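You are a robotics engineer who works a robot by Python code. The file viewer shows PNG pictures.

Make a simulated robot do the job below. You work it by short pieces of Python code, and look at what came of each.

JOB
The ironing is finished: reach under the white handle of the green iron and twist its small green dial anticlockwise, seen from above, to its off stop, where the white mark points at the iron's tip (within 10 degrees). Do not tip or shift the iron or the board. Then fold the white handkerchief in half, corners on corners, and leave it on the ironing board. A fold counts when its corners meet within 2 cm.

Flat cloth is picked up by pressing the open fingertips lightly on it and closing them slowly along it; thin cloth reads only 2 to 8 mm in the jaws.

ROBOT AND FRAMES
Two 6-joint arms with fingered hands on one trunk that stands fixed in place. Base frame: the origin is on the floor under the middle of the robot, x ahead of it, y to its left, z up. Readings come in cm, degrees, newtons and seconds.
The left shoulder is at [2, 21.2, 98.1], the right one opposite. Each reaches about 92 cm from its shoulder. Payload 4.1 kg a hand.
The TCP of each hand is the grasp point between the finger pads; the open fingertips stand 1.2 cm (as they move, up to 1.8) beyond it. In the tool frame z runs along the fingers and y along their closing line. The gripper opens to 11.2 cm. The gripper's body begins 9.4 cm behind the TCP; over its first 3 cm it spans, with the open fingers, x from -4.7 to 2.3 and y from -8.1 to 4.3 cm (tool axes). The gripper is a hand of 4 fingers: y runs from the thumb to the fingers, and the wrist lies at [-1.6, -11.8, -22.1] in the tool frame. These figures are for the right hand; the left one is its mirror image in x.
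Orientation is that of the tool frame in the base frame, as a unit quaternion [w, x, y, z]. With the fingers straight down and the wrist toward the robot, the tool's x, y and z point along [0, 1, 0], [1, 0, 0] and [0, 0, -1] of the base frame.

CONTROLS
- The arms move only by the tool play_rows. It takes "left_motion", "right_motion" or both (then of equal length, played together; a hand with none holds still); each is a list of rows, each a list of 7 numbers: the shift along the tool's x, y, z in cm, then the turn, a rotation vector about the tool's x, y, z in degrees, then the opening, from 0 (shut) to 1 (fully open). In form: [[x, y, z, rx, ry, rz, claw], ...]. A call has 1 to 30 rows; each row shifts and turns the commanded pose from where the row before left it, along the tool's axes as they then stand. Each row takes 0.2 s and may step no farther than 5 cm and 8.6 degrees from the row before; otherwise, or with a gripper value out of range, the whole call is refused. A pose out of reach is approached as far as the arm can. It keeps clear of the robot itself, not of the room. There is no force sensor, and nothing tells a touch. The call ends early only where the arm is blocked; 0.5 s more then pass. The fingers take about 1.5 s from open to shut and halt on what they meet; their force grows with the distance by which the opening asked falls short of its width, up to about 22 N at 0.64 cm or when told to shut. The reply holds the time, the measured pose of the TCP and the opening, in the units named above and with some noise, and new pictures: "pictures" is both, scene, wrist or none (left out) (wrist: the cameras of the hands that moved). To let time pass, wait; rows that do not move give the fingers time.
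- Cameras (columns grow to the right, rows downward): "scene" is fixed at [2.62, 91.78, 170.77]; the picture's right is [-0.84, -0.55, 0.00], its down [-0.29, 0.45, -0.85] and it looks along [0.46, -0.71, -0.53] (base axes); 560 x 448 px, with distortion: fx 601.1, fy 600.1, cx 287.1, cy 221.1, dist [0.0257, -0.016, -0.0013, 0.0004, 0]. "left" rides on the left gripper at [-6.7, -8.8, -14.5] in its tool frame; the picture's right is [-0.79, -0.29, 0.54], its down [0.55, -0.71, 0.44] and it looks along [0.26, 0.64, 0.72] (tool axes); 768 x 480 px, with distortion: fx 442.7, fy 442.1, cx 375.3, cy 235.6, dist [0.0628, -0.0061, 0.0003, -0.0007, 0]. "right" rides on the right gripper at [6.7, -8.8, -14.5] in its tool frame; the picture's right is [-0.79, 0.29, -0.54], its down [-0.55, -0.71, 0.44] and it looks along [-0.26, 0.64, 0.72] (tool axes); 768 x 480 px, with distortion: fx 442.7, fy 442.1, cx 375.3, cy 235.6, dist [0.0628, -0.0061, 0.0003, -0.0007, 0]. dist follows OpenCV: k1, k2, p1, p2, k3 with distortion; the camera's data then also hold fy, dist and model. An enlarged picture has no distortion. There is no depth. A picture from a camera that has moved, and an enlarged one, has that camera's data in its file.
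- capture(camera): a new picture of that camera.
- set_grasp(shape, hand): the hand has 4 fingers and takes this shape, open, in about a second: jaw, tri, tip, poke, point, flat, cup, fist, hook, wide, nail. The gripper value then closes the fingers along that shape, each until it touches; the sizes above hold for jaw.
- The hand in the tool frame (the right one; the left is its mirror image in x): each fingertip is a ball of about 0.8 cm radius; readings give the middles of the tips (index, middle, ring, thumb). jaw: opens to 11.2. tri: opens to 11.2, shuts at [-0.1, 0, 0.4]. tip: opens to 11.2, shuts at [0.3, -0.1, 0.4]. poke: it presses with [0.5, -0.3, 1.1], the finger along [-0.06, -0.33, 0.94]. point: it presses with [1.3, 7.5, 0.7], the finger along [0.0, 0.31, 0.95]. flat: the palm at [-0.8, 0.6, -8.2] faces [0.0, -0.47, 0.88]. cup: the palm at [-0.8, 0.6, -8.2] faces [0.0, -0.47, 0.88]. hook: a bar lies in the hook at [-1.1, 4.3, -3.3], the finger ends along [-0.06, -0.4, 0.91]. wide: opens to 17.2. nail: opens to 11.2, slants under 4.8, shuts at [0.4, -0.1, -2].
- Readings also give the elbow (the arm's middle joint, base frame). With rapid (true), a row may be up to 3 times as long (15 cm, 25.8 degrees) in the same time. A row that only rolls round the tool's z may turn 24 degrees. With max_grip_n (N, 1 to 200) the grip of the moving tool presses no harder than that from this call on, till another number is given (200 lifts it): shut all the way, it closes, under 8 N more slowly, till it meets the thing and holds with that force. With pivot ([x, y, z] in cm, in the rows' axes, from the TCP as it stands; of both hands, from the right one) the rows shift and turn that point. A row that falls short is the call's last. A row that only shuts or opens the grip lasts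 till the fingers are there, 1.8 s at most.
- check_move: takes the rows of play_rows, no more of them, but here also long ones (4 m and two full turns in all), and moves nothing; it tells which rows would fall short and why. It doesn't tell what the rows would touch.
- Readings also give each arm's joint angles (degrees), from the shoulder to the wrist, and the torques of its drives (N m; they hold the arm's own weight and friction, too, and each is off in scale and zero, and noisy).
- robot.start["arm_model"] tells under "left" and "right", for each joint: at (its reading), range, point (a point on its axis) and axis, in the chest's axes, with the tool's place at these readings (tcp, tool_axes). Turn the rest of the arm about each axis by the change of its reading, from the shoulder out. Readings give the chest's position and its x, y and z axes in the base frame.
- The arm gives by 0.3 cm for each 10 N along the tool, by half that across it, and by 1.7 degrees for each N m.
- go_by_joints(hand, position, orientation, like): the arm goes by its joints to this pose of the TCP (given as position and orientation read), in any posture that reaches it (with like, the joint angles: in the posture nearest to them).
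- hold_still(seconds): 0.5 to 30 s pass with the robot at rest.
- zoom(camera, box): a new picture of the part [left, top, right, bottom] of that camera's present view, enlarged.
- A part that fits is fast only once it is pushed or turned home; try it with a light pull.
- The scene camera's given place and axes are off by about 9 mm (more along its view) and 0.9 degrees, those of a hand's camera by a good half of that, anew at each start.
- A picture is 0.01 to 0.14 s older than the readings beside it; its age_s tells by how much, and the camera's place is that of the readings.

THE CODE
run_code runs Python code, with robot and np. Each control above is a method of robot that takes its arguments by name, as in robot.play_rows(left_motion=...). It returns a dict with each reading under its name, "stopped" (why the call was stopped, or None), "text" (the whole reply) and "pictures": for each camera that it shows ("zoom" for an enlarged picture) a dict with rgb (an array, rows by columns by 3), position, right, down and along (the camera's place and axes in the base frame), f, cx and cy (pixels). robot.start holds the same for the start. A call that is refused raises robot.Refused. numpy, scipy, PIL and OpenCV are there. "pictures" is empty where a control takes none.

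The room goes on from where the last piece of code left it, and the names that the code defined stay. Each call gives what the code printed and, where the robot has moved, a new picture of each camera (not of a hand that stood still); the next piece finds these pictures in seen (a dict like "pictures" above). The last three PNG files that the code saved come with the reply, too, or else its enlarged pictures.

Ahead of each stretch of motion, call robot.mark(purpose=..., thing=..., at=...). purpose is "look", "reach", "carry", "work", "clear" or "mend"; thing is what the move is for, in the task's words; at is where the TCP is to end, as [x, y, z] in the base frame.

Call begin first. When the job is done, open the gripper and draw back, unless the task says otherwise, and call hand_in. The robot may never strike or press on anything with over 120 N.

Request:
begin()

```text
The code runs in /workdir/runs/start0.
time_s: 0.0
left_position: [40.94, 21.83, 111.8]
left_orientation: [0.0, 0.708, 0.707, 0.0]
left_width: 11.18
left_shape: jaw
left_fingertips: [[-1.1, 6.29, 0.46], [1.09, 6.39, 0.44], [3.3, 6.44, -0.02], [-0.02, -6.35, 0.17]]
left_joint angles: [-29.5, -6.3, 0.0, 118.0, -44.0, 50.2, 46.3]
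left_joint torques: [-2.63, -3.22, -0.62, -7.44, -1.45, -0.88, 0.09]
left_elbow: [1.56, 34.36, 133.28]
right_position: [48.82, -25.75, 109.74]
right_orientation: [0.001, 0.707, 0.707, 0.0]
right_width: 11.15
right_shape: jaw
right_fingertips: [[1.24, 6.27, 0.41], [-1.15, 6.31, 0.44], [-3.37, 6.43, -0.02], [0.01, -6.41, 0.21]]
right_joint angles: [-17.0, 4.0, 0.0, 107.5, -40.2, 42.7, 34.2]
right_joint torques: [-4.11, -8.09, -0.42, -7.07, -1.31, -1.01, 0.1]
right_elbow: [7.83, -32.19, 133.42]
chest position: [-0.04, -0.14, 98.09]
chest axes: [[1.0, 0.0, 0.0], [0.0, 1.0, 0.0], [0.0, 0.0, 1.0]]
at 0 s; pictures: scene, right, left
```

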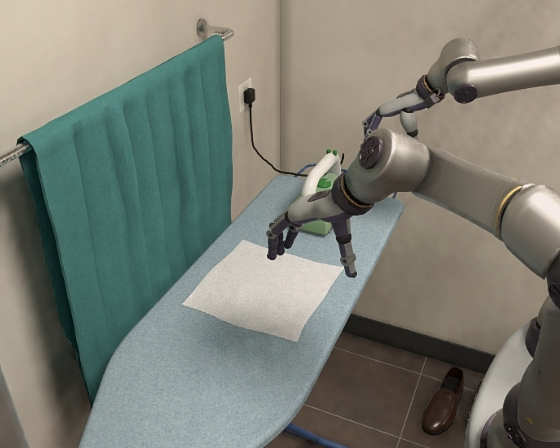

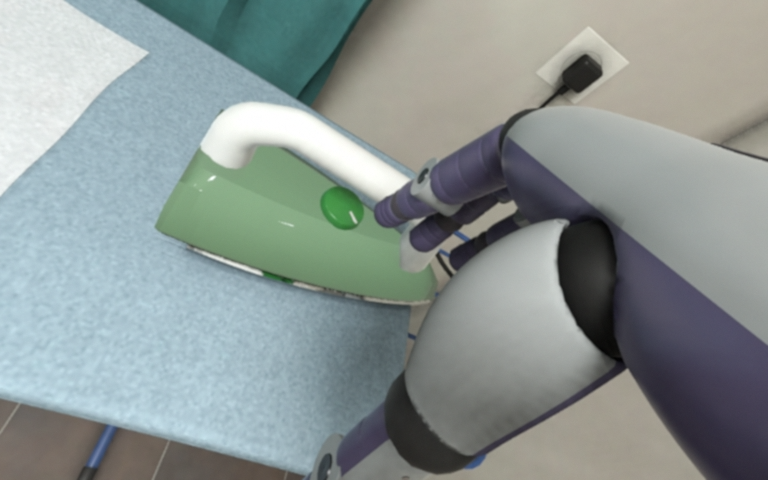

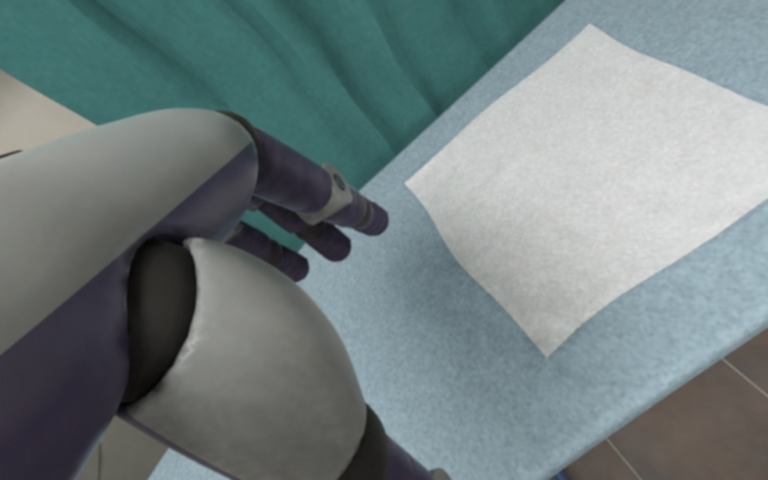

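```python
import json
print(robot.start.keys())
print(robot.start["arm_model"])
for k,v in robot.start["pictures"].items():
    print(k,{a:(b if a!='rgb' else b.shape) for a,b in v.items()})
z1=robot.zoom(camera="scene",box=[270,130,380,250])
z2=robot.zoom(camera="right",box=[140,80,460,330])
z3=robot.zoom(camera="right",box=[300,165,390,245])
print(z1['text'])
```

```text
dict_keys(['stopped', 'text', 'time_s', 'left_position', 'left_orientation', 'left_width', 'left_shape', 'left_fingertips', 'left_joint angles', 'left_joint torques', 'left_elbow', 'right_position', 'right_orientation', 'right_width', 'right_shape', 'right_fingertips', 'right_joint angles', 'right_joint torques', 'right_elbow', 'chest position', 'chest axes', 'pictures', 'arm_model'])
{'left': {'at': [-29.47, -6.26, 0.0, 118.01, -43.97, 50.2, 46.29], 'range': [[-129.0, 129.0], [-84.0, 118.0], [0.0, 0.0], [2.0, 147.0], [-164.0, 164.0], [-115.0, 115.0], [-172.0, 172.0]], 'point': [[2.0, 15.66, -15.14], [2.0, 21.19, 0.0], [0.94, 25.56, 10.22], [1.61, 34.22, 35.05], [10.05, 29.76, 36.73], [29.1, 23.46, 35.79], [33.32, 23.45, 30.2]], 'axis': [[0.0, 0.3429, 0.9394], [0.4919, 0.8179, -0.2985], [0.0, 0.0, 0.0], [0.4919, 0.8179, -0.2985], [-0.8087, 0.5563, 0.1915], [0.5781, 0.6908, 0.4344], [-0.6016, 0.0012, 0.7988]], 'slides': [False, False, False, False, False, False, False], 'tcp': [40.92, 21.78, 13.65], 'tool_axes': [[0.001, 1.0, -0.0007], [1.0, -0.001, -0.0003], [-0.0003, -0.0007, -1.0]]}, 'right': {'at': [-17.02, 3.95, 0.0, 107.49, -40.25, 42.67, 34.23], 'range': [[-129.0, 129.0], [-84.0, 118.0], [0.0, 0.0], [2.0, 147.0], [-164.0, 164.0], [-115.0, 115.0], [-172.0, 172.0]], 'point': [[2.0, -15.66, -15.14], [2.0, -21.19, 0.0], [2.74, -24.8, 10.54], [7.92, -32.14, 35.27], [17.18, -29.51, 36.33], [36.99, -27.4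, 33.68], [41.2, -27.4, 28.09]], 'axis': [[0.0, 0.3429, -0.9394], [-0.2928, 0.8982, 0.3279], [0.0, 0.0, 0.0], [-0.2928, 0.8982, 0.3279], [0.89, 0.3813, -0.2499], [-0.4493, 0.8268, -0.3384], [0.6018, 0.0001, -0.7986]], 'slides': [False, False, False, False, False, False, False], 'tcp': [48.81, -25.74, 11.54], 'tool_axes': [[-0.0001, 1.0, 0.0001], [1.0, 0.0001, 0.0], [0.0, 0.0001, -1.0]]}}
scene {'position': array([  2.62,  91.78, 170.77]), 'right': array([-0.8376, -0.5462,  0.    ]), 'down': array([-0.2915,  0.4471, -0.8456]), 'along': array([ 0.4619, -0.7083, -0.5337]), 'f': 601.1, 'cx': 287.1, 'cy': 221.1, 'fy': 600.1, 'dist': array([ 0.0257, -0.016 , -0.0013,  0.0004,  0.    ]), 'model': 'radial', 'age_s': 0.095, 'rgb': (448, 560, 3)}
right {'position': array([ 39.89, -18.99, 124.06]), 'right': array([ 0.2867, -0.793 ,  0.5375]), 'down': array([-0.7106, -0.5524, -0.4358]), 'along': array([ 0.6424, -0.257 , -0.7219]), 'f': 442.7, 'cx': 375.3, 'cy': 235.6, 'fy': 442.1, 'dist': array([ 0.0628, -0.0061,  0.0003, -0.0007,  0.    ]), 'model': 'radial', 'age_s': 0.028, 'rgb': (480, 768, 3)}
left {'position': array([ 31.93,  15.18, 126.13]), 'right': array([-0.2885, -0.7919, -0.5382]), 'down': array([-0.7095,  0.5542, -0.4352]), 'along': array([ 0.6429,  0.2563, -0.7217]), 'f': 442.7, 'cx': 375.3, 'cy': 235.6, 'fy': 442.1, 'dist': array([ 0.0628, -0.0061,  0.0003, -0.0007,  0.    ]), 'model': 'radial', 'age_s': 0.027, 'rgb': (480, 768, 3)}
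3.71 times; it has an f, cx and cy of its own
at 0 s; pictures: 002_zoom.png, 003_zoom.png, 004_zoom.png
```

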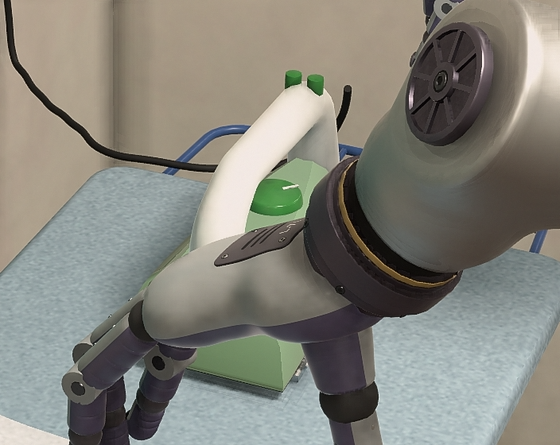

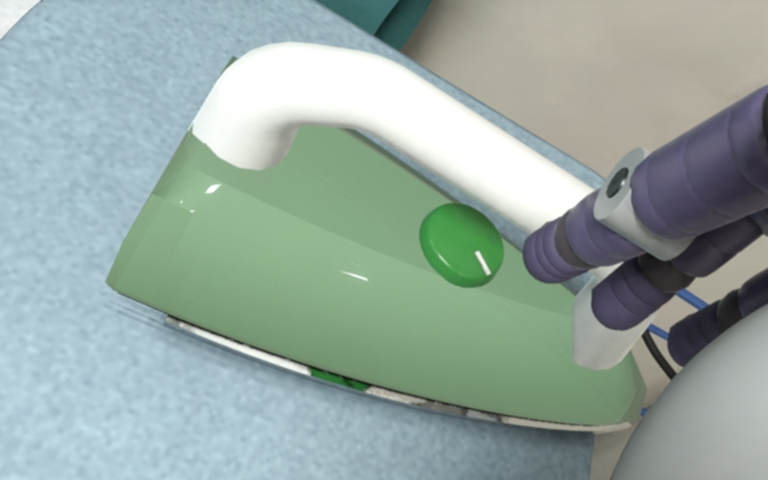

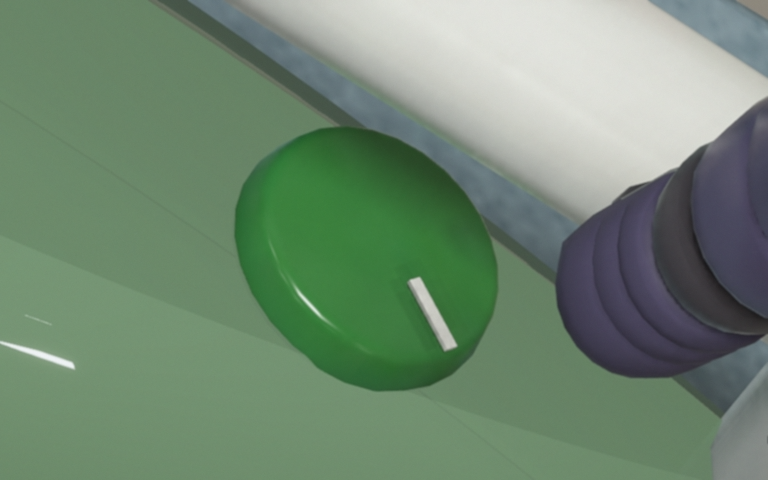

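```python
import cv2
from PIL import Image, ImageDraw
from scipy.spatial.transform import Rotation as Rot
np.set_printoptions(precision=2,suppress=True)
P0=robot.start["pictures"]
def ray(c,u,v):
    fy=c.get('fy',c['f'])
    K=np.array([[c['f'],0,c['cx']],[0,fy,c['cy']],[0,0,1.]])
    d=np.array(c.get('dist',np.zeros(5)),float)
    x,y=cv2.undistortPoints(np.array([[[u,v]]],float),K,d)[0,0]
    r=x*np.array(c['right'])+y*np.array(c['down'])+np.array(c['along'])
    return np.array(c['position'],float),r/np.linalg.norm(r)
def proj(c,p):
    p=np.atleast_2d(np.array(p,float))-np.array(c['position'])
    q=np.stack([p@np.array(c['right']),p@np.array(c['down']),p@np.array(c['along'])],1)
    fy=c.get('fy',c['f'])
    K=np.array([[c['f'],0,c['cx']],[0,fy,c['cy']],[0,0,1.]])
    d=np.array(c.get('dist',np.zeros(5)),float)
    return cv2.projectPoints(q,np.zeros(3),np.zeros(3),K,d)[0][:,0]
def onz(c,u,v,z):
    o,r=ray(c,u,v); return o+r*(z-o[2])/r[2]
def tri(*obs):
    A=np.zeros((3,3));b=np.zeros(3);rs=[]
    for c,u,v in obs:
        o,r=ray(c,u,v);M=np.eye(3)-np.outer(r,r);A+=M;b+=M@o;rs.append((o,M))
    p=np.linalg.solve(A,b)
    return p,[round(float(np.linalg.norm(M@(p-o))),2) for o,M in rs]
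Z1=z1['pictures']['zoom'];Z2=z2['pictures']['zoom'];Z3=z3['pictures']['zoom']
print({a:b for a,b in Z1.items() if a!='rgb'})
print('dial',tri((Z1,277,189),(Z3,377,250)))
print('mark out',tri((Z1,299,185.5),(Z3,450,348)))
print('mark in',tri((Z1,283,188.5),(Z3,414,279)))
S=P0['scene'];L=P0['left'];R=P0['right']
print('c far left',tri((S,182,304),(L,405,183)))
print('c near left',tri((S,297,342),(L,547,357)))
print('c far right',tri((S,243,240),(L,590,24),(R,149,53)))
za=robot.zoom(camera="scene",box=[170,220,360,360])
zb=robot.zoom(camera="scene",box=[295,140,365,210])
zc=robot.zoom(camera="right",box=[360,200,500,330])
```

```text
{'position': array([  2.62,  91.78, 170.77]), 'right': array([-0.84, -0.55,  0.  ]), 'down': array([-0.29,  0.45, -0.85]), 'along': array([ 0.46, -0.71, -0.53]), 'f': 2229.4, 'cx': 139.4, 'cy': 338.0, 'age_s': 0.095}
dial (array([ 66.58, -25.28,  97.29]), [1.64, 1.64])
mark out (array([ 65.81, -26.87,  97.17]), [1.54, 1.54])
mark in (array([ 66.58, -25.99,  97.09]), [1.54, 1.54])
c far left (array([72.74, 22.71, 87.86]), [1.73, 1.73])
c near left (array([45.77, 19.26, 89.22]), [1.78, 1.78])
c far right (array([75.45, -3.29, 88.11]), [2.24, 1.7, 0.74])
at 0 s; pictures: 005_zoom.png, 006_zoom.png, 007_zoom.png
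```

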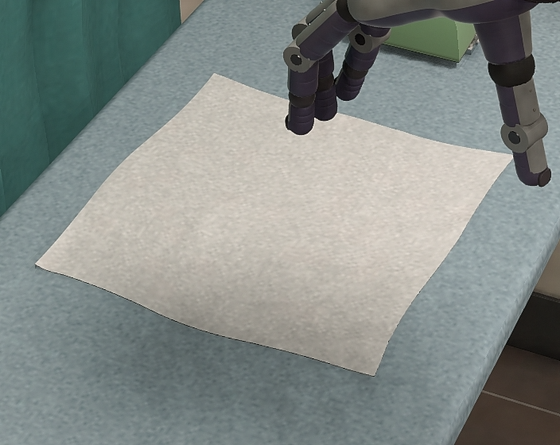

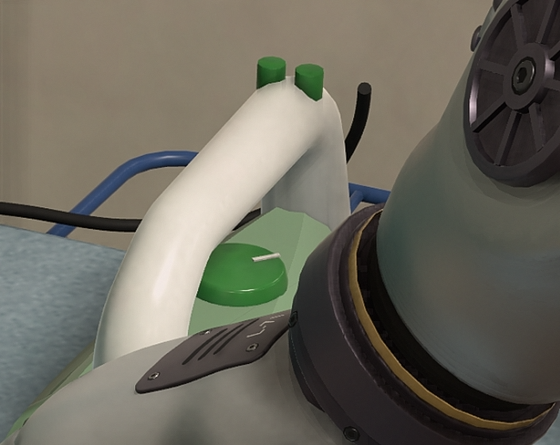

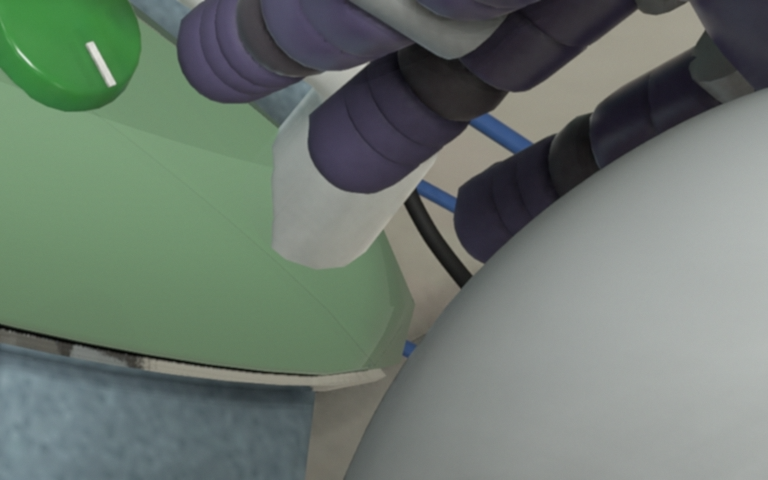

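```python
def Rq(q): 
    return Rot.from_quat([q[1],q[2],q[3],q[0]]).as_matrix()
st=robot.start
def tips(st,h):
    return np.array(st[h+'_position'])+np.array(st[h+'_fingertips'])@Rq(st[h+'_orientation']).T
def overlay(c,pts,name,scale=1,rad=None):
    im=Image.fromarray(c['rgb']).convert('RGB')
    if scale!=1: im=im.resize((int(im.width*scale),int(im.height*scale)),Image.LANCZOS)
    d=ImageDraw.Draw(im)
    pts=np.atleast_2d(pts)
    for p,(u,v) in zip(pts,proj(c,pts)):
        u=(u+.5)*scale-.5;v=(v+.5)*scale-.5
        r=2 if rad is None else rad*c['f']*scale/((p-c['position'])@c['along'])
        d.ellipse([u-r,v-r,u+r,v+r],outline=(255,0,0))
    im.save(name)
zs1=robot.zoom(camera="scene",box=[255,195,375,291])['pictures']['zoom']
zs2=robot.zoom(camera="scene",box=[345,80,440,156])['pictures']['zoom']
zr1=robot.zoom(camera="right",box=[360,170,520,290])['pictures']['zoom']
zl1=robot.zoom(camera="left",box=[250,180,410,300])['pictures']['zoom']
overlay(zs1,tips(st,'left'),'a.png',rad=.8)
overlay(zs2,tips(st,'right'),'b.png',rad=.8)
overlay(zr1,tips(st,'right'),'c.png',rad=.8)
print(proj(zs1,tips(st,'left')),proj(zs2,tips(st,'right')),proj(zr1,tips(st,'right')))
```

```text
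[[190.17 269.57]
 [155.46 297.45]
 [120.49 316.96]
 [482.79 394.12]] [[158.13 438.65]
 [183.85 416.97]
 [206.31 385.85]
 [473.17 502.45]] [[ 193.64  153.98]
 [ 340.78  259.85]
 [ 496.61  332.87]
 [ -95.42 1320.08]]
at 0 s; pictures: a.png, b.png, c.png
```

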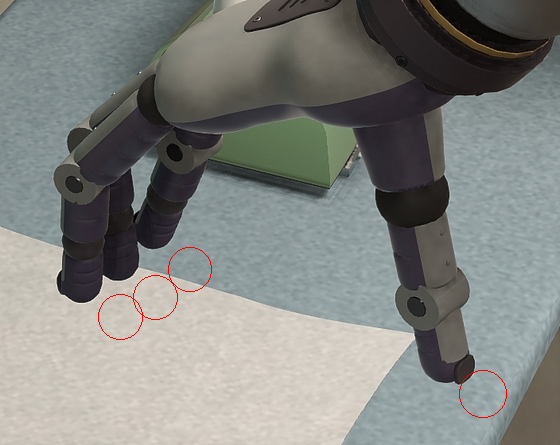

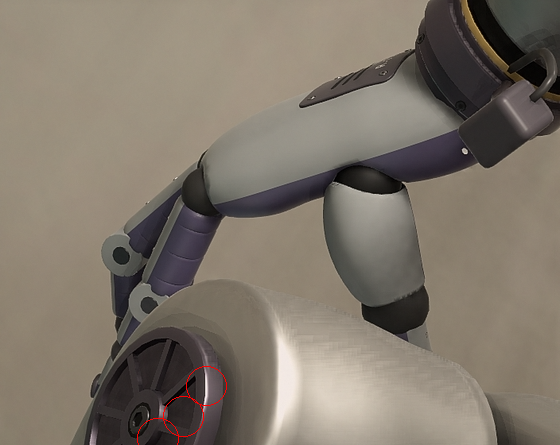

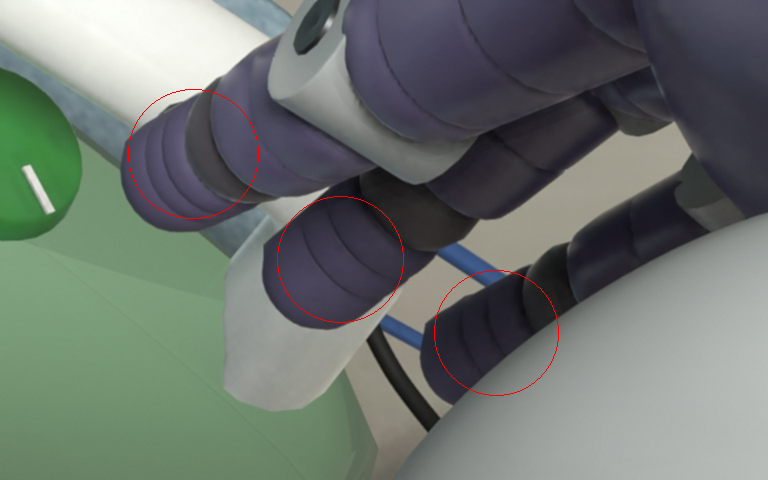

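```python
overlay(zl1,tips(st,'left'),'a.png',rad=.8)
print(proj(zl1,tips(st,'left')))
def mosaic(cam,pts,name,half=20,size=320):
    zs=[];ims=[]
    W,H=(560,448) if cam=='scene' else (768,480)
    for (u,v) in pts:
        l=min(max(0,u-half),W-2*half);t=min(max(0,v-half),H-2*half)
        z=robot.zoom(camera=cam,box=[l,t,l+2*half,t+2*half])['pictures']['zoom']
        zs.append(z);ims.append(z['rgb'])
    print([i.shape for i in ims])
    return zs
zsS=mosaic('scene',[(182,304),(297,342),(243,240),(344,266)],'x')
zsL=mosaic('left',[(405,183),(547,357),(590,24)],'x')
zsR=mosaic('right',[(149,53),(156,228)],'x')
def tile(zs,name,cols=4,s=360):
    rows=(len(zs)+cols-1)//cols
    im=Image.new('RGB',(cols*s,rows*s))
    for i,z in enumerate(zs):
        a=Image.fromarray(z['rgb']); 
        im.paste(a.resize((s,int(s*a.height/a.width))),((i%cols)*s,(i//cols)*s))
    im.save(name)
tile(zsS+zsL+zsR,'b.png',cols=3,s=300)
```

```text
[[ 495.81  113.6 ]
 [ 358.19  205.5 ]
 [ 204.28  282.35]
 [ 790.94 1256.85]]
[(445, 560, 3), (445, 560, 3), (445, 560, 3), (445, 560, 3)]
[(480, 768, 3), (480, 768, 3), (480, 768, 3)]
[(480, 768, 3), (480, 768, 3)]
at 0 s; pictures: a.png, b.png
```

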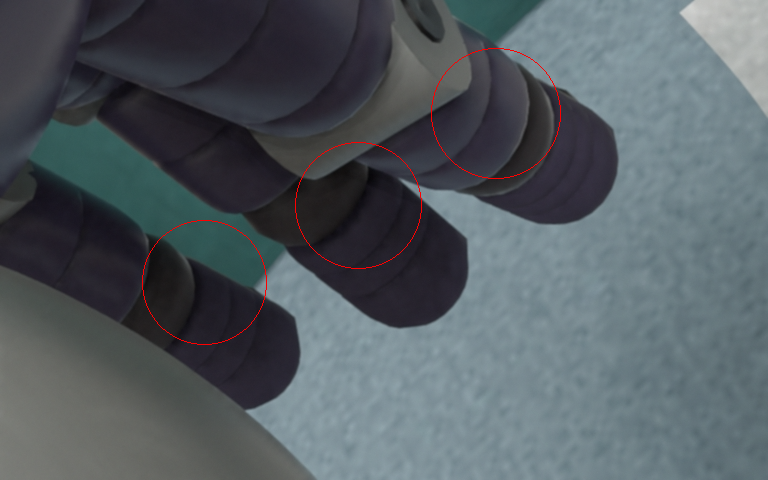

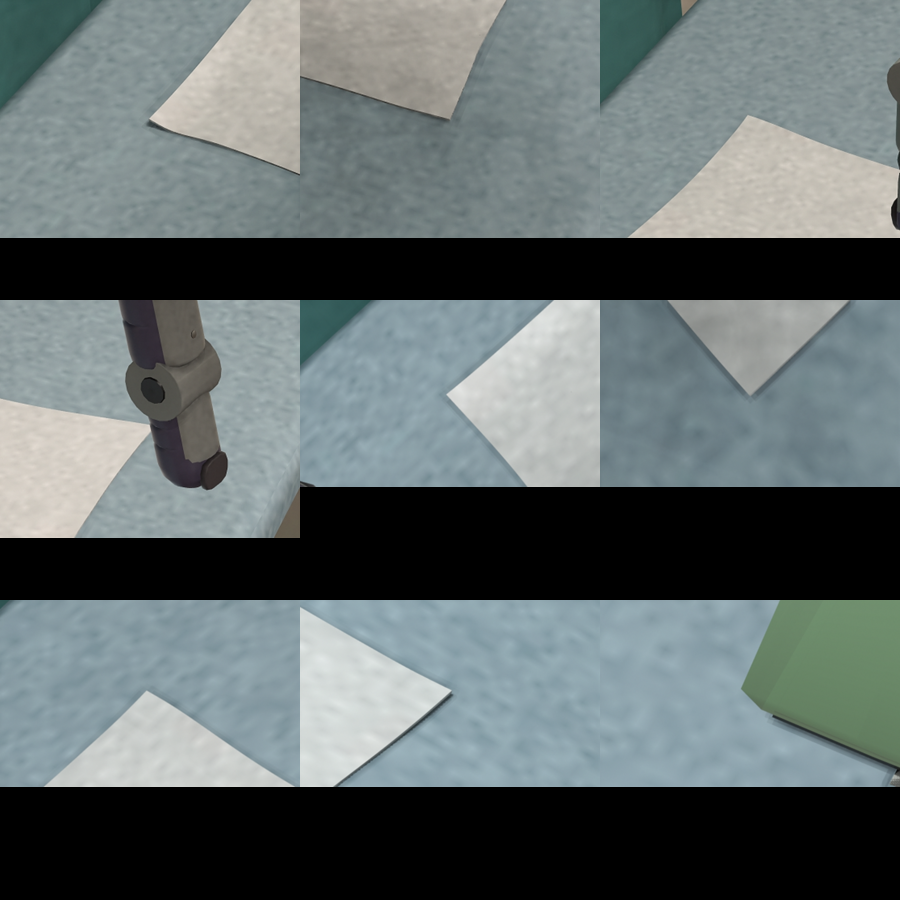

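```python
zsoc_s=robot.zoom(camera="scene",box=[215,65,285,125])['pictures']['zoom']
zsoc_r=robot.zoom(camera="right",box=[510,15,650,115])['pictures']['zoom']
zheel=robot.zoom(camera="scene",box=[285,195,355,250])['pictures']['zoom']
```

```text
at 0 s; pictures: 021_zoom.png, 022_zoom.png, 023_zoom.png
```

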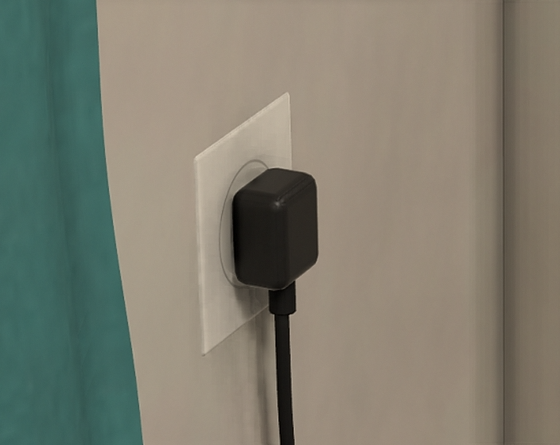

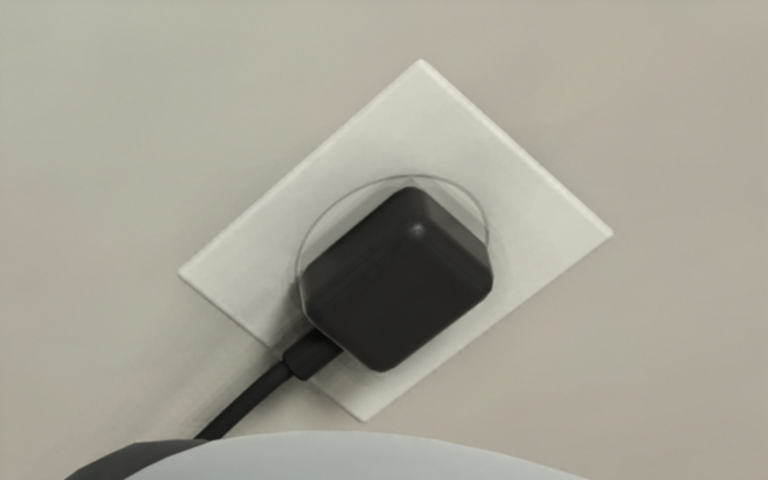

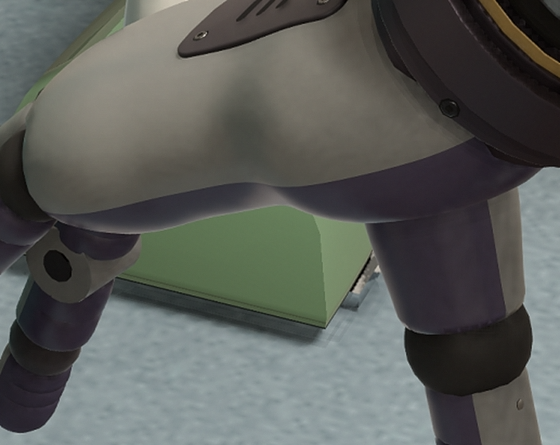

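```python
from scipy.optimize import least_squares
ZB=zb['pictures']['zoom'];ZC=zc['pictures']['zoom']
corr={k:np.zeros(6) for k in ['scene','left','right']}
def fix(c,name,x=None):
    x=corr[name] if x is None else x
    M=np.stack([c['right'],c['down'],c['along']],1)
    U,_,Vt=np.linalg.svd(M);M=U@Vt
    M2=M@Rot.from_rotvec(np.radians(x[3:])).as_matrix()
    d=dict(c);d['position']=np.array(c['position'])+M@x[:3]
    d['right'],d['down'],d['along']=M2.T
    return d
ks=560/300;kh=768/300
# obs: (camname, pic, u,v, landmark or fixed point, sigma in original px)
OBS=[]
def add(n,c,u,v,l,s=0.4): OBS.append((n,c,u,v,l,s))
add('scene',zsS[0],149*ks,120*ks,'FL');add('scene',zsS[1],150*ks,119*ks,'NL');add('scene',zsS[2],148*ks,115*ks,'FR')
add('scene',zsS[3],152*ks,124.5*ks,'NR',.8)
add('left',zsL[0],146.5*kh,95*kh,'FL');add('left',zsL[1],150*kh,96*kh,'NL');add('left',zsL[2],146.5*kh,90.5*kh,'FR')
add('right',zsR[0],152*kh,91*kh,'FR')
add('right',zsR[1],141.5*kh,89*kh,'heel');add('scene',zheel,326,327,'heel',.6)
add('scene',ZB,279,255,'mo');add('scene',ZB,253,260,'mi');add('right',Z3,450,348,'mo');add('right',Z3,414,279,'mi')
for l,a,b in [('s1',(196,157),(421,60)),('s2',(288,93),(612,233)),('s3',(204,354),(179,272))]:
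    add('scene',zsoc_s,*a,l);add('right',zsoc_r,*b,l)
tl=tips(st,'left');tr=tips(st,'right')
for p,(u,v) in zip(tl,[(156,226),(120,259),(80,281),(441,359)]): add('scene',zs1,u,v,p,0.8)
for p,(u,v) in zip(tl[:3],[(553,160),(405,264),(238,346)]): add('left',zl1,u,v,p,1.5)
for p,(u,v) in zip(tr[:3],[(186,167),(326,266),(482,346)]): add('right',zr1,u,v,p,1.5)
FLAT=['FL','NL','FR','NR']
def bundle(OBS,init=None,flat=FLAT):
    names=sorted({o[4] for o in OBS if isinstance(o[4],str)})
    x0=[corr['scene'],corr['left'],corr['right']]
    for n in names:
        ob=[(fix(o[1],o[0]),o[2],o[3]) for o in OBS if isinstance(o[4],str) and o[4]==n]
        x0.append(tri(*ob)[0] if len(ob)>1 else onz(*ob[0],88))
    x0=np.concatenate(x0+[[88.]])
    def res(x,show=False):
        cs={'scene':x[:6],'left':x[6:12],'right':x[12:18]}
        lm={n:x[18+3*i:21+3*i] for i,n in enumerate(names)}
        r=[]
        for n,c,u,v,l,s in OBS:
            p=lm[l] if isinstance(l,str) else l
            f0=601.1 if n=='scene' else 442.7
            e=(proj(fix(c,n,cs[n]),p)[0]-[u,v])*f0/c['f']
            if show: print(n,l if isinstance(l,str) else 'tip',e)
            r+=list(e/s)
        r+=list(x[:6]/[.6,.6,1.,.55,.55,.55])+list(x[6:12]/[.35,.35,.5,.35,.35,.35])+list(x[12:18]/[.35,.35,.5,.35,.35,.35])
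        for n in flat:
            if n in lm: r.append((lm[n][2]-x[-1])/0.15)
        return np.array(r)
    s=least_squares(res,x0)
    x=s.x
    cov=np.linalg.inv(s.jac.T@s.jac);sd=np.sqrt(np.diag(cov))
    corr['scene'],corr['left'],corr['right']=x[:6],x[6:12],x[12:18]
    lm={n:x[18+3*i:21+3*i] for i,n in enumerate(names)}
    print('cost',s.cost,corr,'z',x[-1],sd[-1])
    for i,n in enumerate(names): print(n,lm[n],sd[18+3*i:21+3*i])
    return lm,lambda: res(x,True)
LM,show=bundle(OBS);_=show()
```

```text
cost 13.539454865695967 {'scene': array([ 0.18, -0.06,  0.07, -0.83,  0.68, -0.09]), 'left': array([-0.58, -0.6 ,  1.01,  0.24, -0.25, -0.16]), 'right': array([ 0.11, -0.1 , -0.26,  0.06,  0.05, -0.13])} z 88.2435118105755 0.2095628943894578
FL [71.43 23.09 88.3 ] [0.22 0.13 0.21]
FR [74.82 -2.92 88.21] [0.25 0.18 0.22]
NL [45.69 19.34 88.22] [0.13 0.09 0.2 ]
NR [49.23 -6.61 88.24] [0.26 0.41 0.26]
heel [ 58.28 -13.85  89.35] [0.21 0.15 0.25]
mi [ 65.37 -25.93  96.43] [0.23 0.13 0.25]
mo [ 64.69 -26.86  96.41] [0.23 0.13 0.25]
s1 [102.51 -40.08 109.22] [0.51 0.37 0.3 ]
s2 [103.82 -48.   109.21] [0.57 0.47 0.33]
s3 [102.47 -40.07 101.21] [0.53 0.39 0.35]
scene FL [-0.12 -0.02]
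scene NL [ 0.04 -0.02]
scene FR [0.17 0.07]
scene NR [-0.  0.]
left FL [0.08 0.05]
left NL [-0.02 -0.  ]
left FR [-0.08 -0.05]
right FR [ 0.01 -0.  ]
right heel [-0.03  0.05]
scene heel [-0.32 -0.25]
scene mo [0.09 0.11]
scene mi [0.04 0.05]
right mo [ 0.03 -0.04]
right mi [ 0.01 -0.02]
scene s1 [-0.01  0.11]
right s1 [ 0.04 -0.01]
scene s2 [ 0.02 -0.1 ]
right s2 [-0.04  0.01]
scene s3 [-0.   -0.02]
right s3 [-0.01  0.  ]
scene tip [-0.79  1.11]
scene tip [-0.54 -0.  ]
scene tip [ 0.52 -0.54]
scene tip [ 0.61 -0.69]
left tip [-0.94  1.63]
left tip [-0.35 -0.75]
left tip [ 0.99 -1.42]
right tip [-0.77 -0.34]
right tip [0.61 1.08]
right tip [ 0.11 -0.82]
at 0 s; pictures: none, as the robot has not moved
```

```python
S=fix(P0['scene'],'scene');L=fix(P0['left'],'left');R=fix(P0['right'],'right')
z2f=fix(Z2,'right');z3f=fix(Z3,'right');zbf=fix(ZB,'scene');zcf=fix(ZC,'right');z1f=fix(Z1,'scene')
# dial top rim points in the right camera
for u,v in [(497,270),(480,215),(440,168),(390,137),(340,127),(290,140),(270,190),(275,250),(310,310),(370,352),(430,362),(478,335)]:
    print((u,v),onz(z3f,u,v,96.3))
print('outer low rim')
for u,v in [(235,225),(250,290),(310,360),(385,390)]:
    print((u,v),onz(z3f,u,v,95.3))
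print('scene rim')
for u,v in [(286,272),(240,244),(240,289),(240,305)]:
    print(onz(zbf,u,v,96.3))
print('heel far',onz(z2f,233,58,89.35),'heel near',onz(z2f,107,282,89.35))
print('side', [onz(z2f,u,v,89.0) for u,v in [(170,318),(300,365),(400,394),(500,416),(600,429),(631,426)]])
print('handle base heel',[onz(z2f,u,v,95) for u,v in [(194,130),(250,169),(298,128)]])
print('handle base tip',[onz(z2f,u,v,94) for u,v in [(575,362),(600,370),(625,360)]])
def axisline(c1,pa,c2,pb):
    ns=[];os=[]
    for c,pp in ((c1,pa),(c2,pb)):
        o,r1=ray(c,*pp[0]);_,r2=ray(c,*pp[1]);n=np.cross(r1,r2);ns.append(n/np.linalg.norm(n));os.append(o)
    d=np.cross(*ns);d/=np.linalg.norm(d)
    A=np.array([ns[0],ns[1],[0,1,0]]);p=np.linalg.solve(A,[ns[0]@os[0],ns[1]@os[1],-25.3])
    return p,d
print(axisline(z2f,[(400,108),(540,196)],zbf,[(205,195),(270,128)]))
print('buttons',ray(zbf,271,60),ray(zbf,310,68))
print('board edge',[onz(R,u,v,88) for u,v in [(0,395),(150,430),(300,470),(410,310),(405,370),(140,0),(300,98)]])
print('board edge L',[onz(L,u,v,88) for u,v in [(565,0),(440,118),(360,188),(560,470),(768,330)]])
```

```text
(497, 270) [ 66.59 -27.05  96.3 ]
(480, 215) [ 67.32 -26.45  96.3 ]
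(440, 168) [ 67.63 -25.58  96.3 ]
(390, 137) [ 67.54 -24.69  96.3 ]
(340, 127) [ 67.11 -23.96  96.3 ]
(290, 140) [ 66.31 -23.41  96.3 ]
(270, 190) [ 65.28 -23.5   96.3 ]
(275, 250) [ 64.41 -23.97  96.3 ]
(310, 310) [ 63.87 -24.81  96.3 ]
(370, 352) [ 63.86 -25.85  96.3 ]
(430, 362) [ 64.35 -26.7   96.3 ]
(478, 335) [ 65.31 -27.19  96.3 ]
outer low rim
(235, 225) [ 65.24 -23.47  95.3 ]
(250, 290) [ 64.39 -24.11  95.3 ]
(310, 360) [ 63.95 -25.35  95.3 ]
(385, 390) [ 64.28 -26.54  95.3 ]
scene rim
[ 63.93 -26.02  96.3 ]
[ 66.58 -27.01  96.3 ]
[ 64.78 -23.84  96.3 ]
[ 64.15 -22.74  96.3 ]
heel far [ 73.09 -11.38  89.35] heel near [ 58.32 -13.91  89.35]
side [array([ 58.61, -16.76,  89.  ]), array([ 60.01, -22.56,  89.  ]), array([ 61.56, -27.4 ,  89.  ]), array([ 63.65, -32.69,  89.  ]), array([ 66.56, -38.56,  89.  ]), array([ 67.98, -40.45,  89.  ])]
handle base heel [array([ 63.17, -13.43,  95.  ]), array([ 63.12, -16.06,  95.  ]), array([ 66.55, -16.54,  95.  ])]
handle base tip [array([ 65.34, -33.41,  94.  ]), array([ 65.84, -34.86,  94.  ]), array([ 67.36, -36.08,  94.  ])]
(array([ 66.43, -25.3 , 100.3 ]), array([-0.09,  1.  , -0.02]))
buttons (array([  2.52,  91.61, 170.78]), array([ 0.42, -0.79, -0.44])) (array([  2.52,  91.61, 170.78]), array([ 0.41, -0.8 , -0.44]))
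board edge [array([ 44.45, -13.59,  88.  ]), array([ 45.94, -22.12,  88.  ]), array([ 47.76, -33.44,  88.  ]), array([ 66.27, -38.88,  88.  ]), array([ 59.79, -40.21,  88.  ]), array([80.32,  1.56, 88.  ]), array([ 83.51, -16.39,  88.  ])]
board edge L [array([80.78, -3.62, 88.  ]), array([77.48, 15.33, 88.  ]), array([75.89, 28.69, 88.  ]), array([38.59, 22.76, 88.  ]), array([41.  ,  6.47, 88.  ])]
at 0 s; pictures: none, as the robot has not moved
```

```python
zh=robot.zoom(camera="right",box=[185,90,345,190])['pictures']['zoom']
zh2=robot.zoom(camera="right",box=[280,110,440,210])['pictures']['zoom']
zh3=robot.zoom(camera="scene",box=[295,140,350,215])['pictures']['zoom']
```

```text
at 0 s; pictures: 024_zoom.png, 025_zoom.png, 026_zoom.png
```

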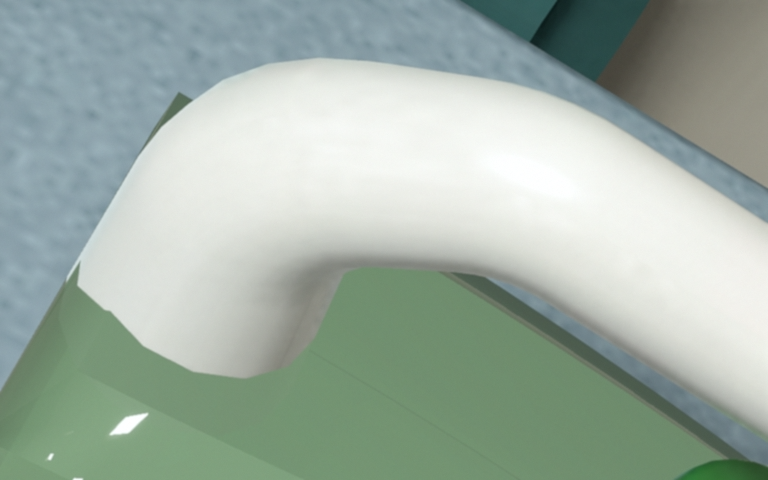

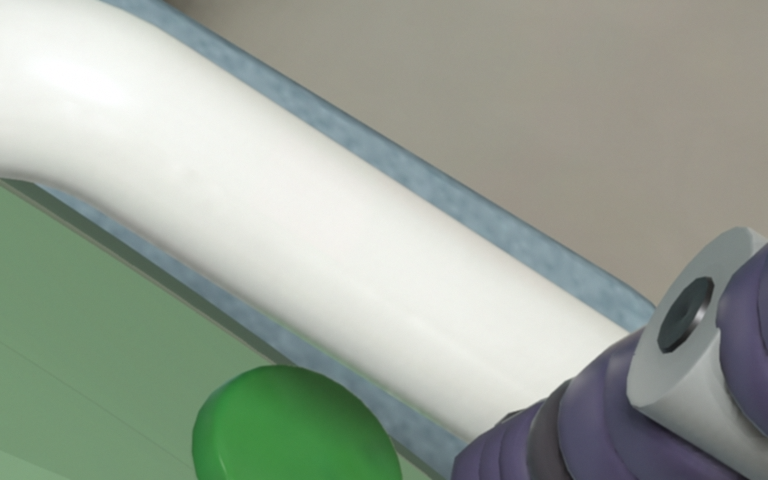

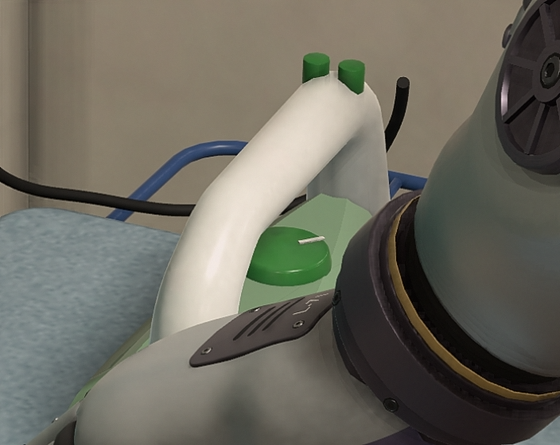

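```python
a=fix(zh2,'right');b=fix(zh3,'scene');c_=fix(zh,'right')
sil=[(a,200,52,1),(a,400,181,1),(a,620,326,1),(a,130,226,-1),(a,300,338,-1),(a,465,440,-1),(b,230,166,1),(b,290,97,1),(b,275,220,-1),(b,320,175,-1)]
def f(x):
    p=np.array([x[0],-25.3,x[1]]);d=np.array([x[2],1,x[3]]);d/=np.linalg.norm(d)
    r=[]
    for c,u,v,s in sil:
        o,ry=ray(c,u,v);n=np.cross(ry,d);n/=np.linalg.norm(n)
        r.append(abs((p-o)@n)-x[4])
    return r
s=least_squares(f,[66.2,100.5,-.1,0,1.5]);print(s.x,s.fun)
# body crease lines
print('centre crease',[onz(c_,u,v,95.2) for u,v in [(312,349),(518,478)]],[onz(z3f,u,v,95.2) for u,v in [(0,101),(233,257),(420,398),(535,479)]])
print('near top edge',[onz(c_,u,v,95.2) for u,v in [(85,375),(305,479)]],[onz(z3f,u,v,95.2) for u,v in [(0,238),(300,350),(430,393)]])
print('far top edge',[onz(c_,u,v,95.2) for u,v in [(440,272),(720,458)]],[onz(z3f,u,v,95.2) for u,v in [(150,0),(320,128),(555,282),(720,420)]])
# dial circles
for zt in (96.3,):
    th=np.linspace(0,2*np.pi,40)
    pts=np.concatenate([np.stack([65.75+1.95*np.cos(th),-25.3+1.95*np.sin(th),0*th+z],1) for z in (96.3,95.2)])
    overlay(z3f,pts,'a.png');overlay(zbf,pts,'b.png',scale=1.5)
```

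```text
[ 65.74 100.9   -0.16   0.06   1.48] [-0.04  0.    0.01 -0.09  0.02  0.03 -0.06  0.09 -0.06  0.1 ]
centre crease [array([ 64.54, -16.95,  95.2 ]), array([ 64.8 , -21.02,  95.2 ])] [array([ 64.72, -19.75,  95.2 ]), array([ 64.8 , -23.68,  95.2 ]), array([ 64.62, -27.1 ,  95.2 ]), array([ 64.6 , -29.24,  95.2 ])]
near top edge [array([ 61.42, -14.48,  95.2 ]), array([ 62.15, -18.12,  95.2 ])] [array([ 62.7 , -20.76,  95.2 ]), array([ 64.08, -25.17,  95.2 ]), array([ 64.81, -27.21,  95.2 ])]
far top edge [array([ 67.78, -17.89,  95.2 ]), array([ 68.08, -24.  ,  95.2 ])] [array([ 68.02, -20.74,  95.2 ]), array([ 67.91, -23.89,  95.2 ]), array([ 68.16, -28.31,  95.2 ]), array([ 67.81, -31.75,  95.2 ])]
at 0 s; pictures: a.png, b.png
```

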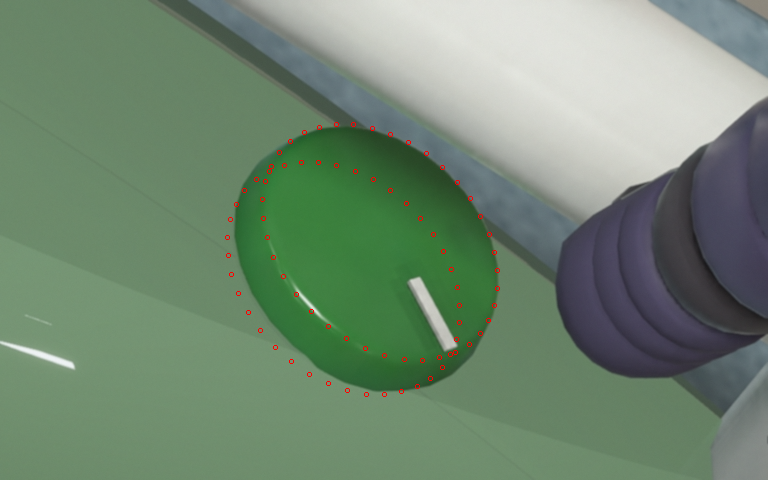

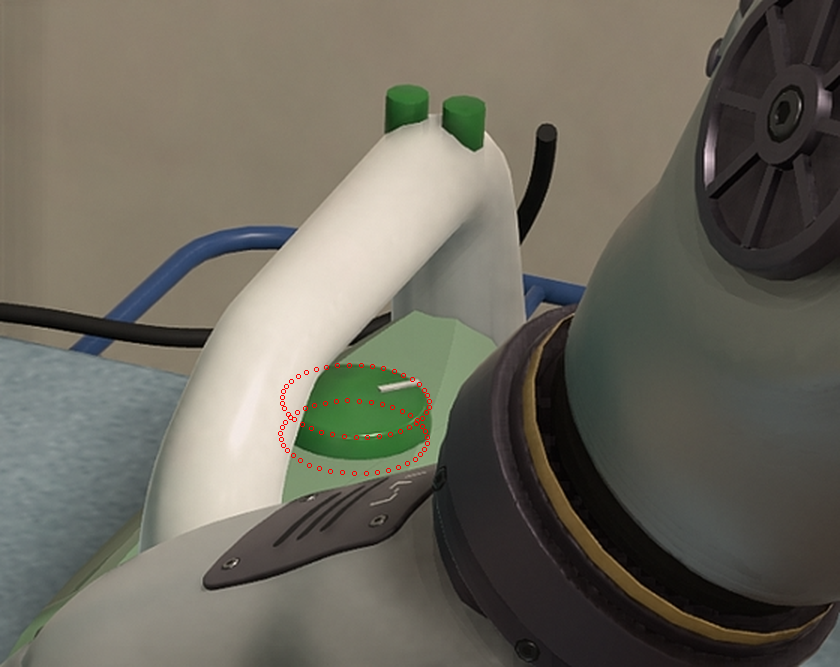

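```python
def stretch(z,name,lo=None,hi=None,scale=1):
    im=z['rgb'].astype(float);lo=lo or np.percentile(im,5);hi=hi or np.percentile(im,95)
    o=Image.fromarray(np.clip((im-lo)/(hi-lo)*255,0,255).astype('uint8'))
    if scale!=1:o=o.resize((int(o.width*scale),int(o.height*scale)),Image.LANCZOS)
    o.save(name)
zq=robot.zoom(camera="scene",box=[310,168,345,196])['pictures']['zoom']
stretch(zq,'a.png',30,170,1.5)
stretch(Z2,'b.png',70,170,1.5)
zq2=robot.zoom(camera="right",box=[300,180,420,270])['pictures']['zoom']
stretch(zq2,'c.png',60,160)
print(zq['f'],zq2['f'])
```

```text
9414.4 2361.0
at 0 s; pictures: a.png, b.png, c.png
```

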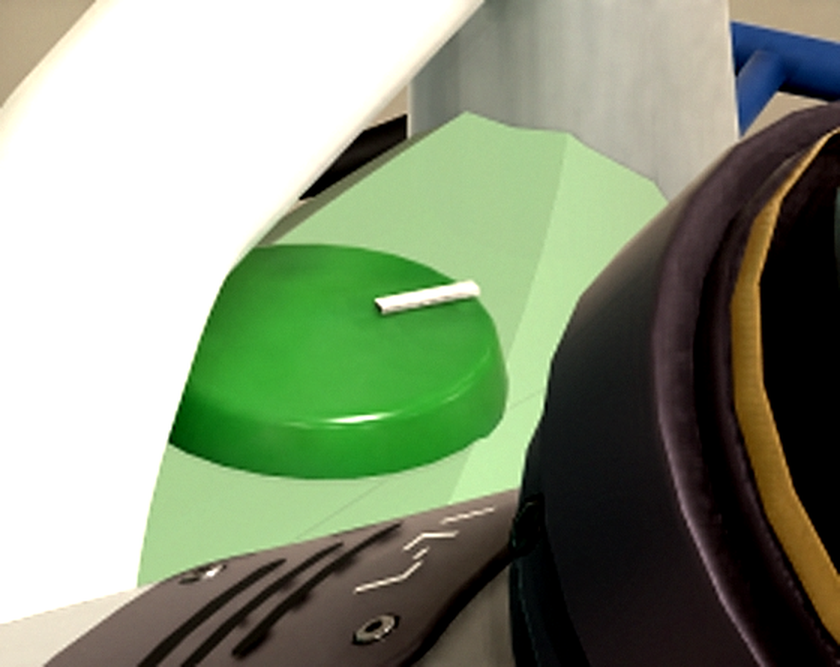

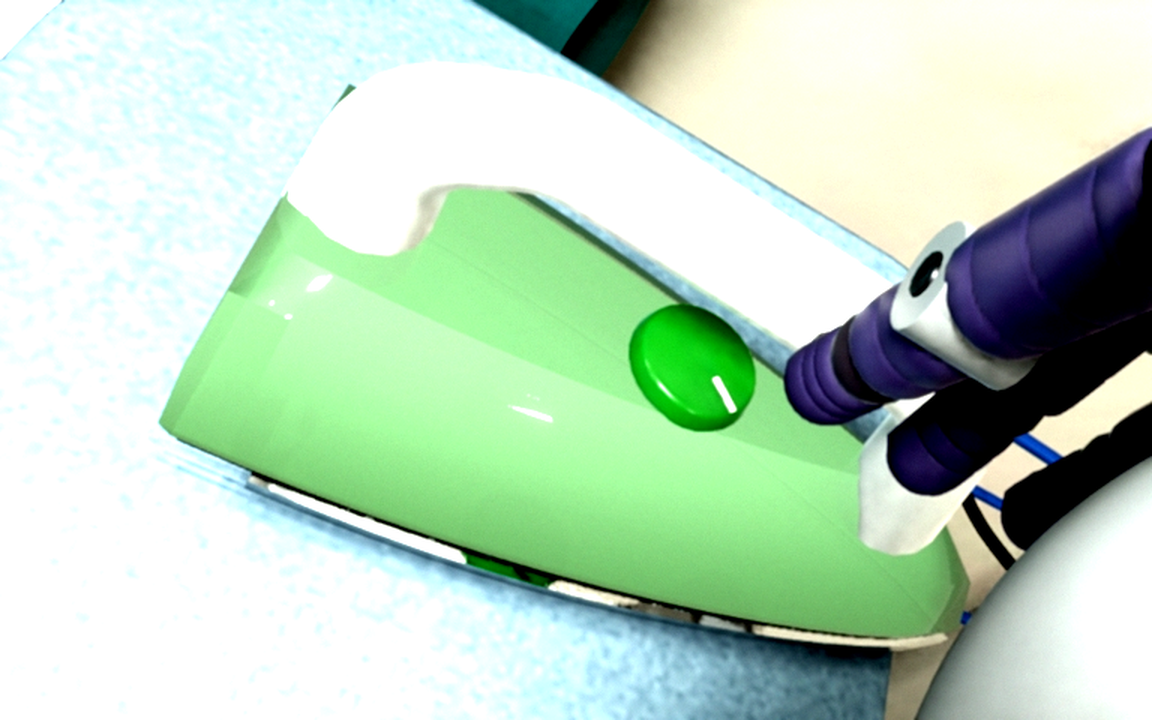

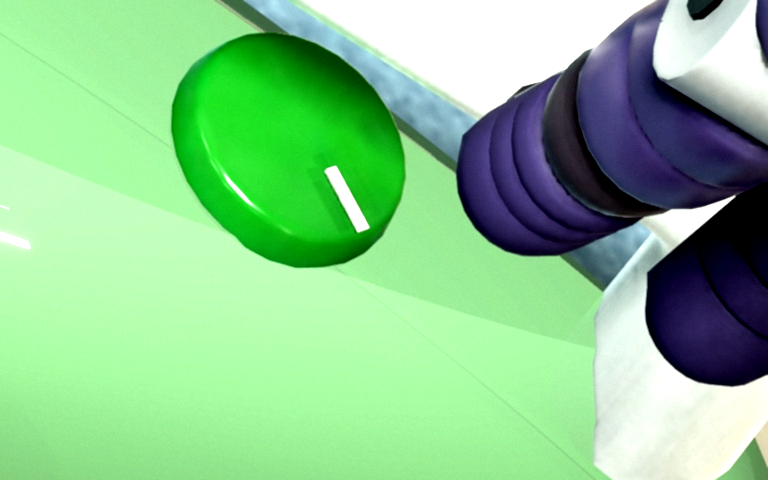

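```python
robot.mark(purpose="reach",thing="green dial of the iron",at=[65.7,-25.3,96.4])
r=robot.set_grasp(shape="tip",hand="right")
print(r['text'])
zz=robot.zoom(camera="scene",box=[340,70,450,170])
```

```text
time_s: 0.9
left_position: [40.94, 21.83, 111.8]
left_orientation: [0.0, 0.708, 0.707, 0.0]
left_width: 11.18
left_shape: jaw
left_fingertips: [[-1.1, 6.29, 0.46], [1.09, 6.39, 0.44], [3.3, 6.44, -0.02], [-0.02, -6.35, 0.17]]
left_joint angles: [-29.5, -6.3, 0.0, 118.0, -44.0, 50.2, 46.3]
left_joint torques: [-2.57, -3.1, -0.68, -7.35, -1.46, -0.85, 0.08]
left_elbow: [1.56, 34.36, 133.28]
right_position: [48.82, -25.75, 109.75]
right_orientation: [0.001, 0.707, 0.707, 0.0]
right_width: 11.17
right_shape: tip
right_fingertips: [[1.24, 6.27, 0.41], [-1.11, -1.49, -3.27], [-2.69, -1.72, -3.8], [0.01, -6.41, 0.21]]
right_joint angles: [-17.0, 3.9, 0.0, 107.5, -40.3, 42.7, 34.3]
right_joint torques: [-4.26, -7.96, -0.62, -7.43, -1.27, -0.93, 0.08]
right_elbow: [7.83, -32.19, 133.42]
chest position: [-0.04, -0.14, 98.09]
chest axes: [[1.0, 0.0, 0.0], [0.0, 1.0, 0.0], [0.0, 0.0, 1.0]]
at 1 s; pictures: scene, 030_zoom.png
```

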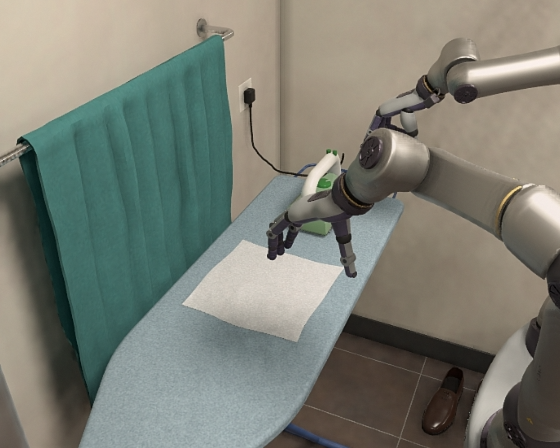

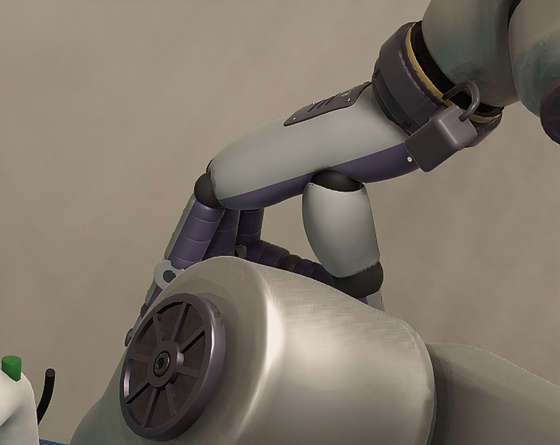

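```python
cur=r
c=robot.capture(camera="right")['pictures']['right']
Image.fromarray(c['rgb']).save('a.png')
def quat(Rm):
    q=Rot.from_matrix(Rm).as_quat();return [q[3],q[0],q[1],q[2]]
def side(az,pitch):
    # right hand: fingers along azimuth az, pitched down; index side up
    a=np.radians(az);p=np.radians(pitch)
    z=np.array([np.cos(a)*np.cos(p),np.sin(a)*np.cos(p),-np.sin(p)])
    y=np.array([np.sin(a),-np.cos(a),0]);x=np.cross(y,z)
    return np.stack([x,y,z],1)
AM=robot.start['arm_model']
def fk(h,q):
    m=AM[h];T=np.eye(4);pts=[]
    for at,p,ax,qi in zip(m['at'],m['point'],m['axis'],q):
        p=np.array(p);pts.append(T[:3,:3]@p+T[:3,3])
        if np.linalg.norm(ax)>0:
            Rm=Rot.from_rotvec(np.array(ax)/np.linalg.norm(ax)*np.radians(qi-at)).as_matrix()
            A=np.eye(4);A[:3,:3]=Rm;A[:3,3]=p-Rm@p;T=T@A
    ch=np.array([-0.04,-0.14,98.09])
    return T[:3,:3]@np.array(m['tcp'])+T[:3,3]+ch, T[:3,:3]@np.array(m['tool_axes']).T, np.array(pts)+ch
def ik(h,p,Rm,q0):
    q0=np.array(q0,float);idx=[0,1,3,4,5,6]
    def f(x):
        q=q0.copy();q[idx]=x;pp,RR,_=fk(h,q)
        return np.r_[pp-p,np.degrees(Rot.from_matrix(RR@Rm.T).as_rotvec())*.3]
    s=least_squares(f,q0[idx]);q=q0.copy();q[idx]=s.x
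    return q,s.cost
D=np.array([65.75,-25.3,96.35])
for pitch in (30,38,45):
    q=cur['right_joint angles']
    for az in (9-22,9,9+22):
        q,cst=ik('right',D,side(az,pitch),q);print(pitch,az,q,round(cst,3),fk('right',q)[2][[3,5]].round(0).tolist())
```

```text
30 -13 [ -14.93   43.43    0.    111.33 -103.38   76.15  214.43] 0.0 [[29.0, -23.0, 124.0], [49.0, -9.0, 106.0]]
30 9 [  -3.7    34.61    0.    122.65 -133.     61.5   216.76] 0.0 [[26.0, -30.0, 125.0], [44.0, -17.0, 106.0]]
30 31 [  10.39   29.77    0.    119.43 -169.47   40.85  224.29] 0.0 [[23.0, -35.0, 125.0], [43.0, -25.0, 106.0]]
38 -13 [-16.18  42.42   0.   106.87 -94.91  72.81 202.34] 0.0 [[29.0, -23.0, 124.0], [50.0, -10.0, 109.0]]
38 9 [  -6.35   33.31    0.    119.34 -121.52   56.37  203.52] 0.0 [[25.0, -29.0, 126.0], [46.0, -17.0, 109.0]]
38 31 [   7.13   28.23    0.    118.34 -155.22   35.03  208.89] 0.0 [[23.0, -34.0, 126.0], [44.0, -25.0, 109.0]]
45 -13 [-17.07  42.41   0.   101.68 -86.86  71.62 190.93] 0.0 [[29.0, -22.0, 124.0], [52.0, -10.0, 111.0]]
45 9 [  -8.75   33.14    0.    115.32 -109.92   53.98  190.34] 0.0 [[25.0, -28.0, 127.0], [47.0, -16.0, 111.0]]
45 31 [   3.57   27.71    0.    117.   -138.8    32.6   191.96] 0.0 [[22.0, -33.0, 127.0], [45.0, -24.0, 111.0]]
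at 1 s; pictures: a.png
```

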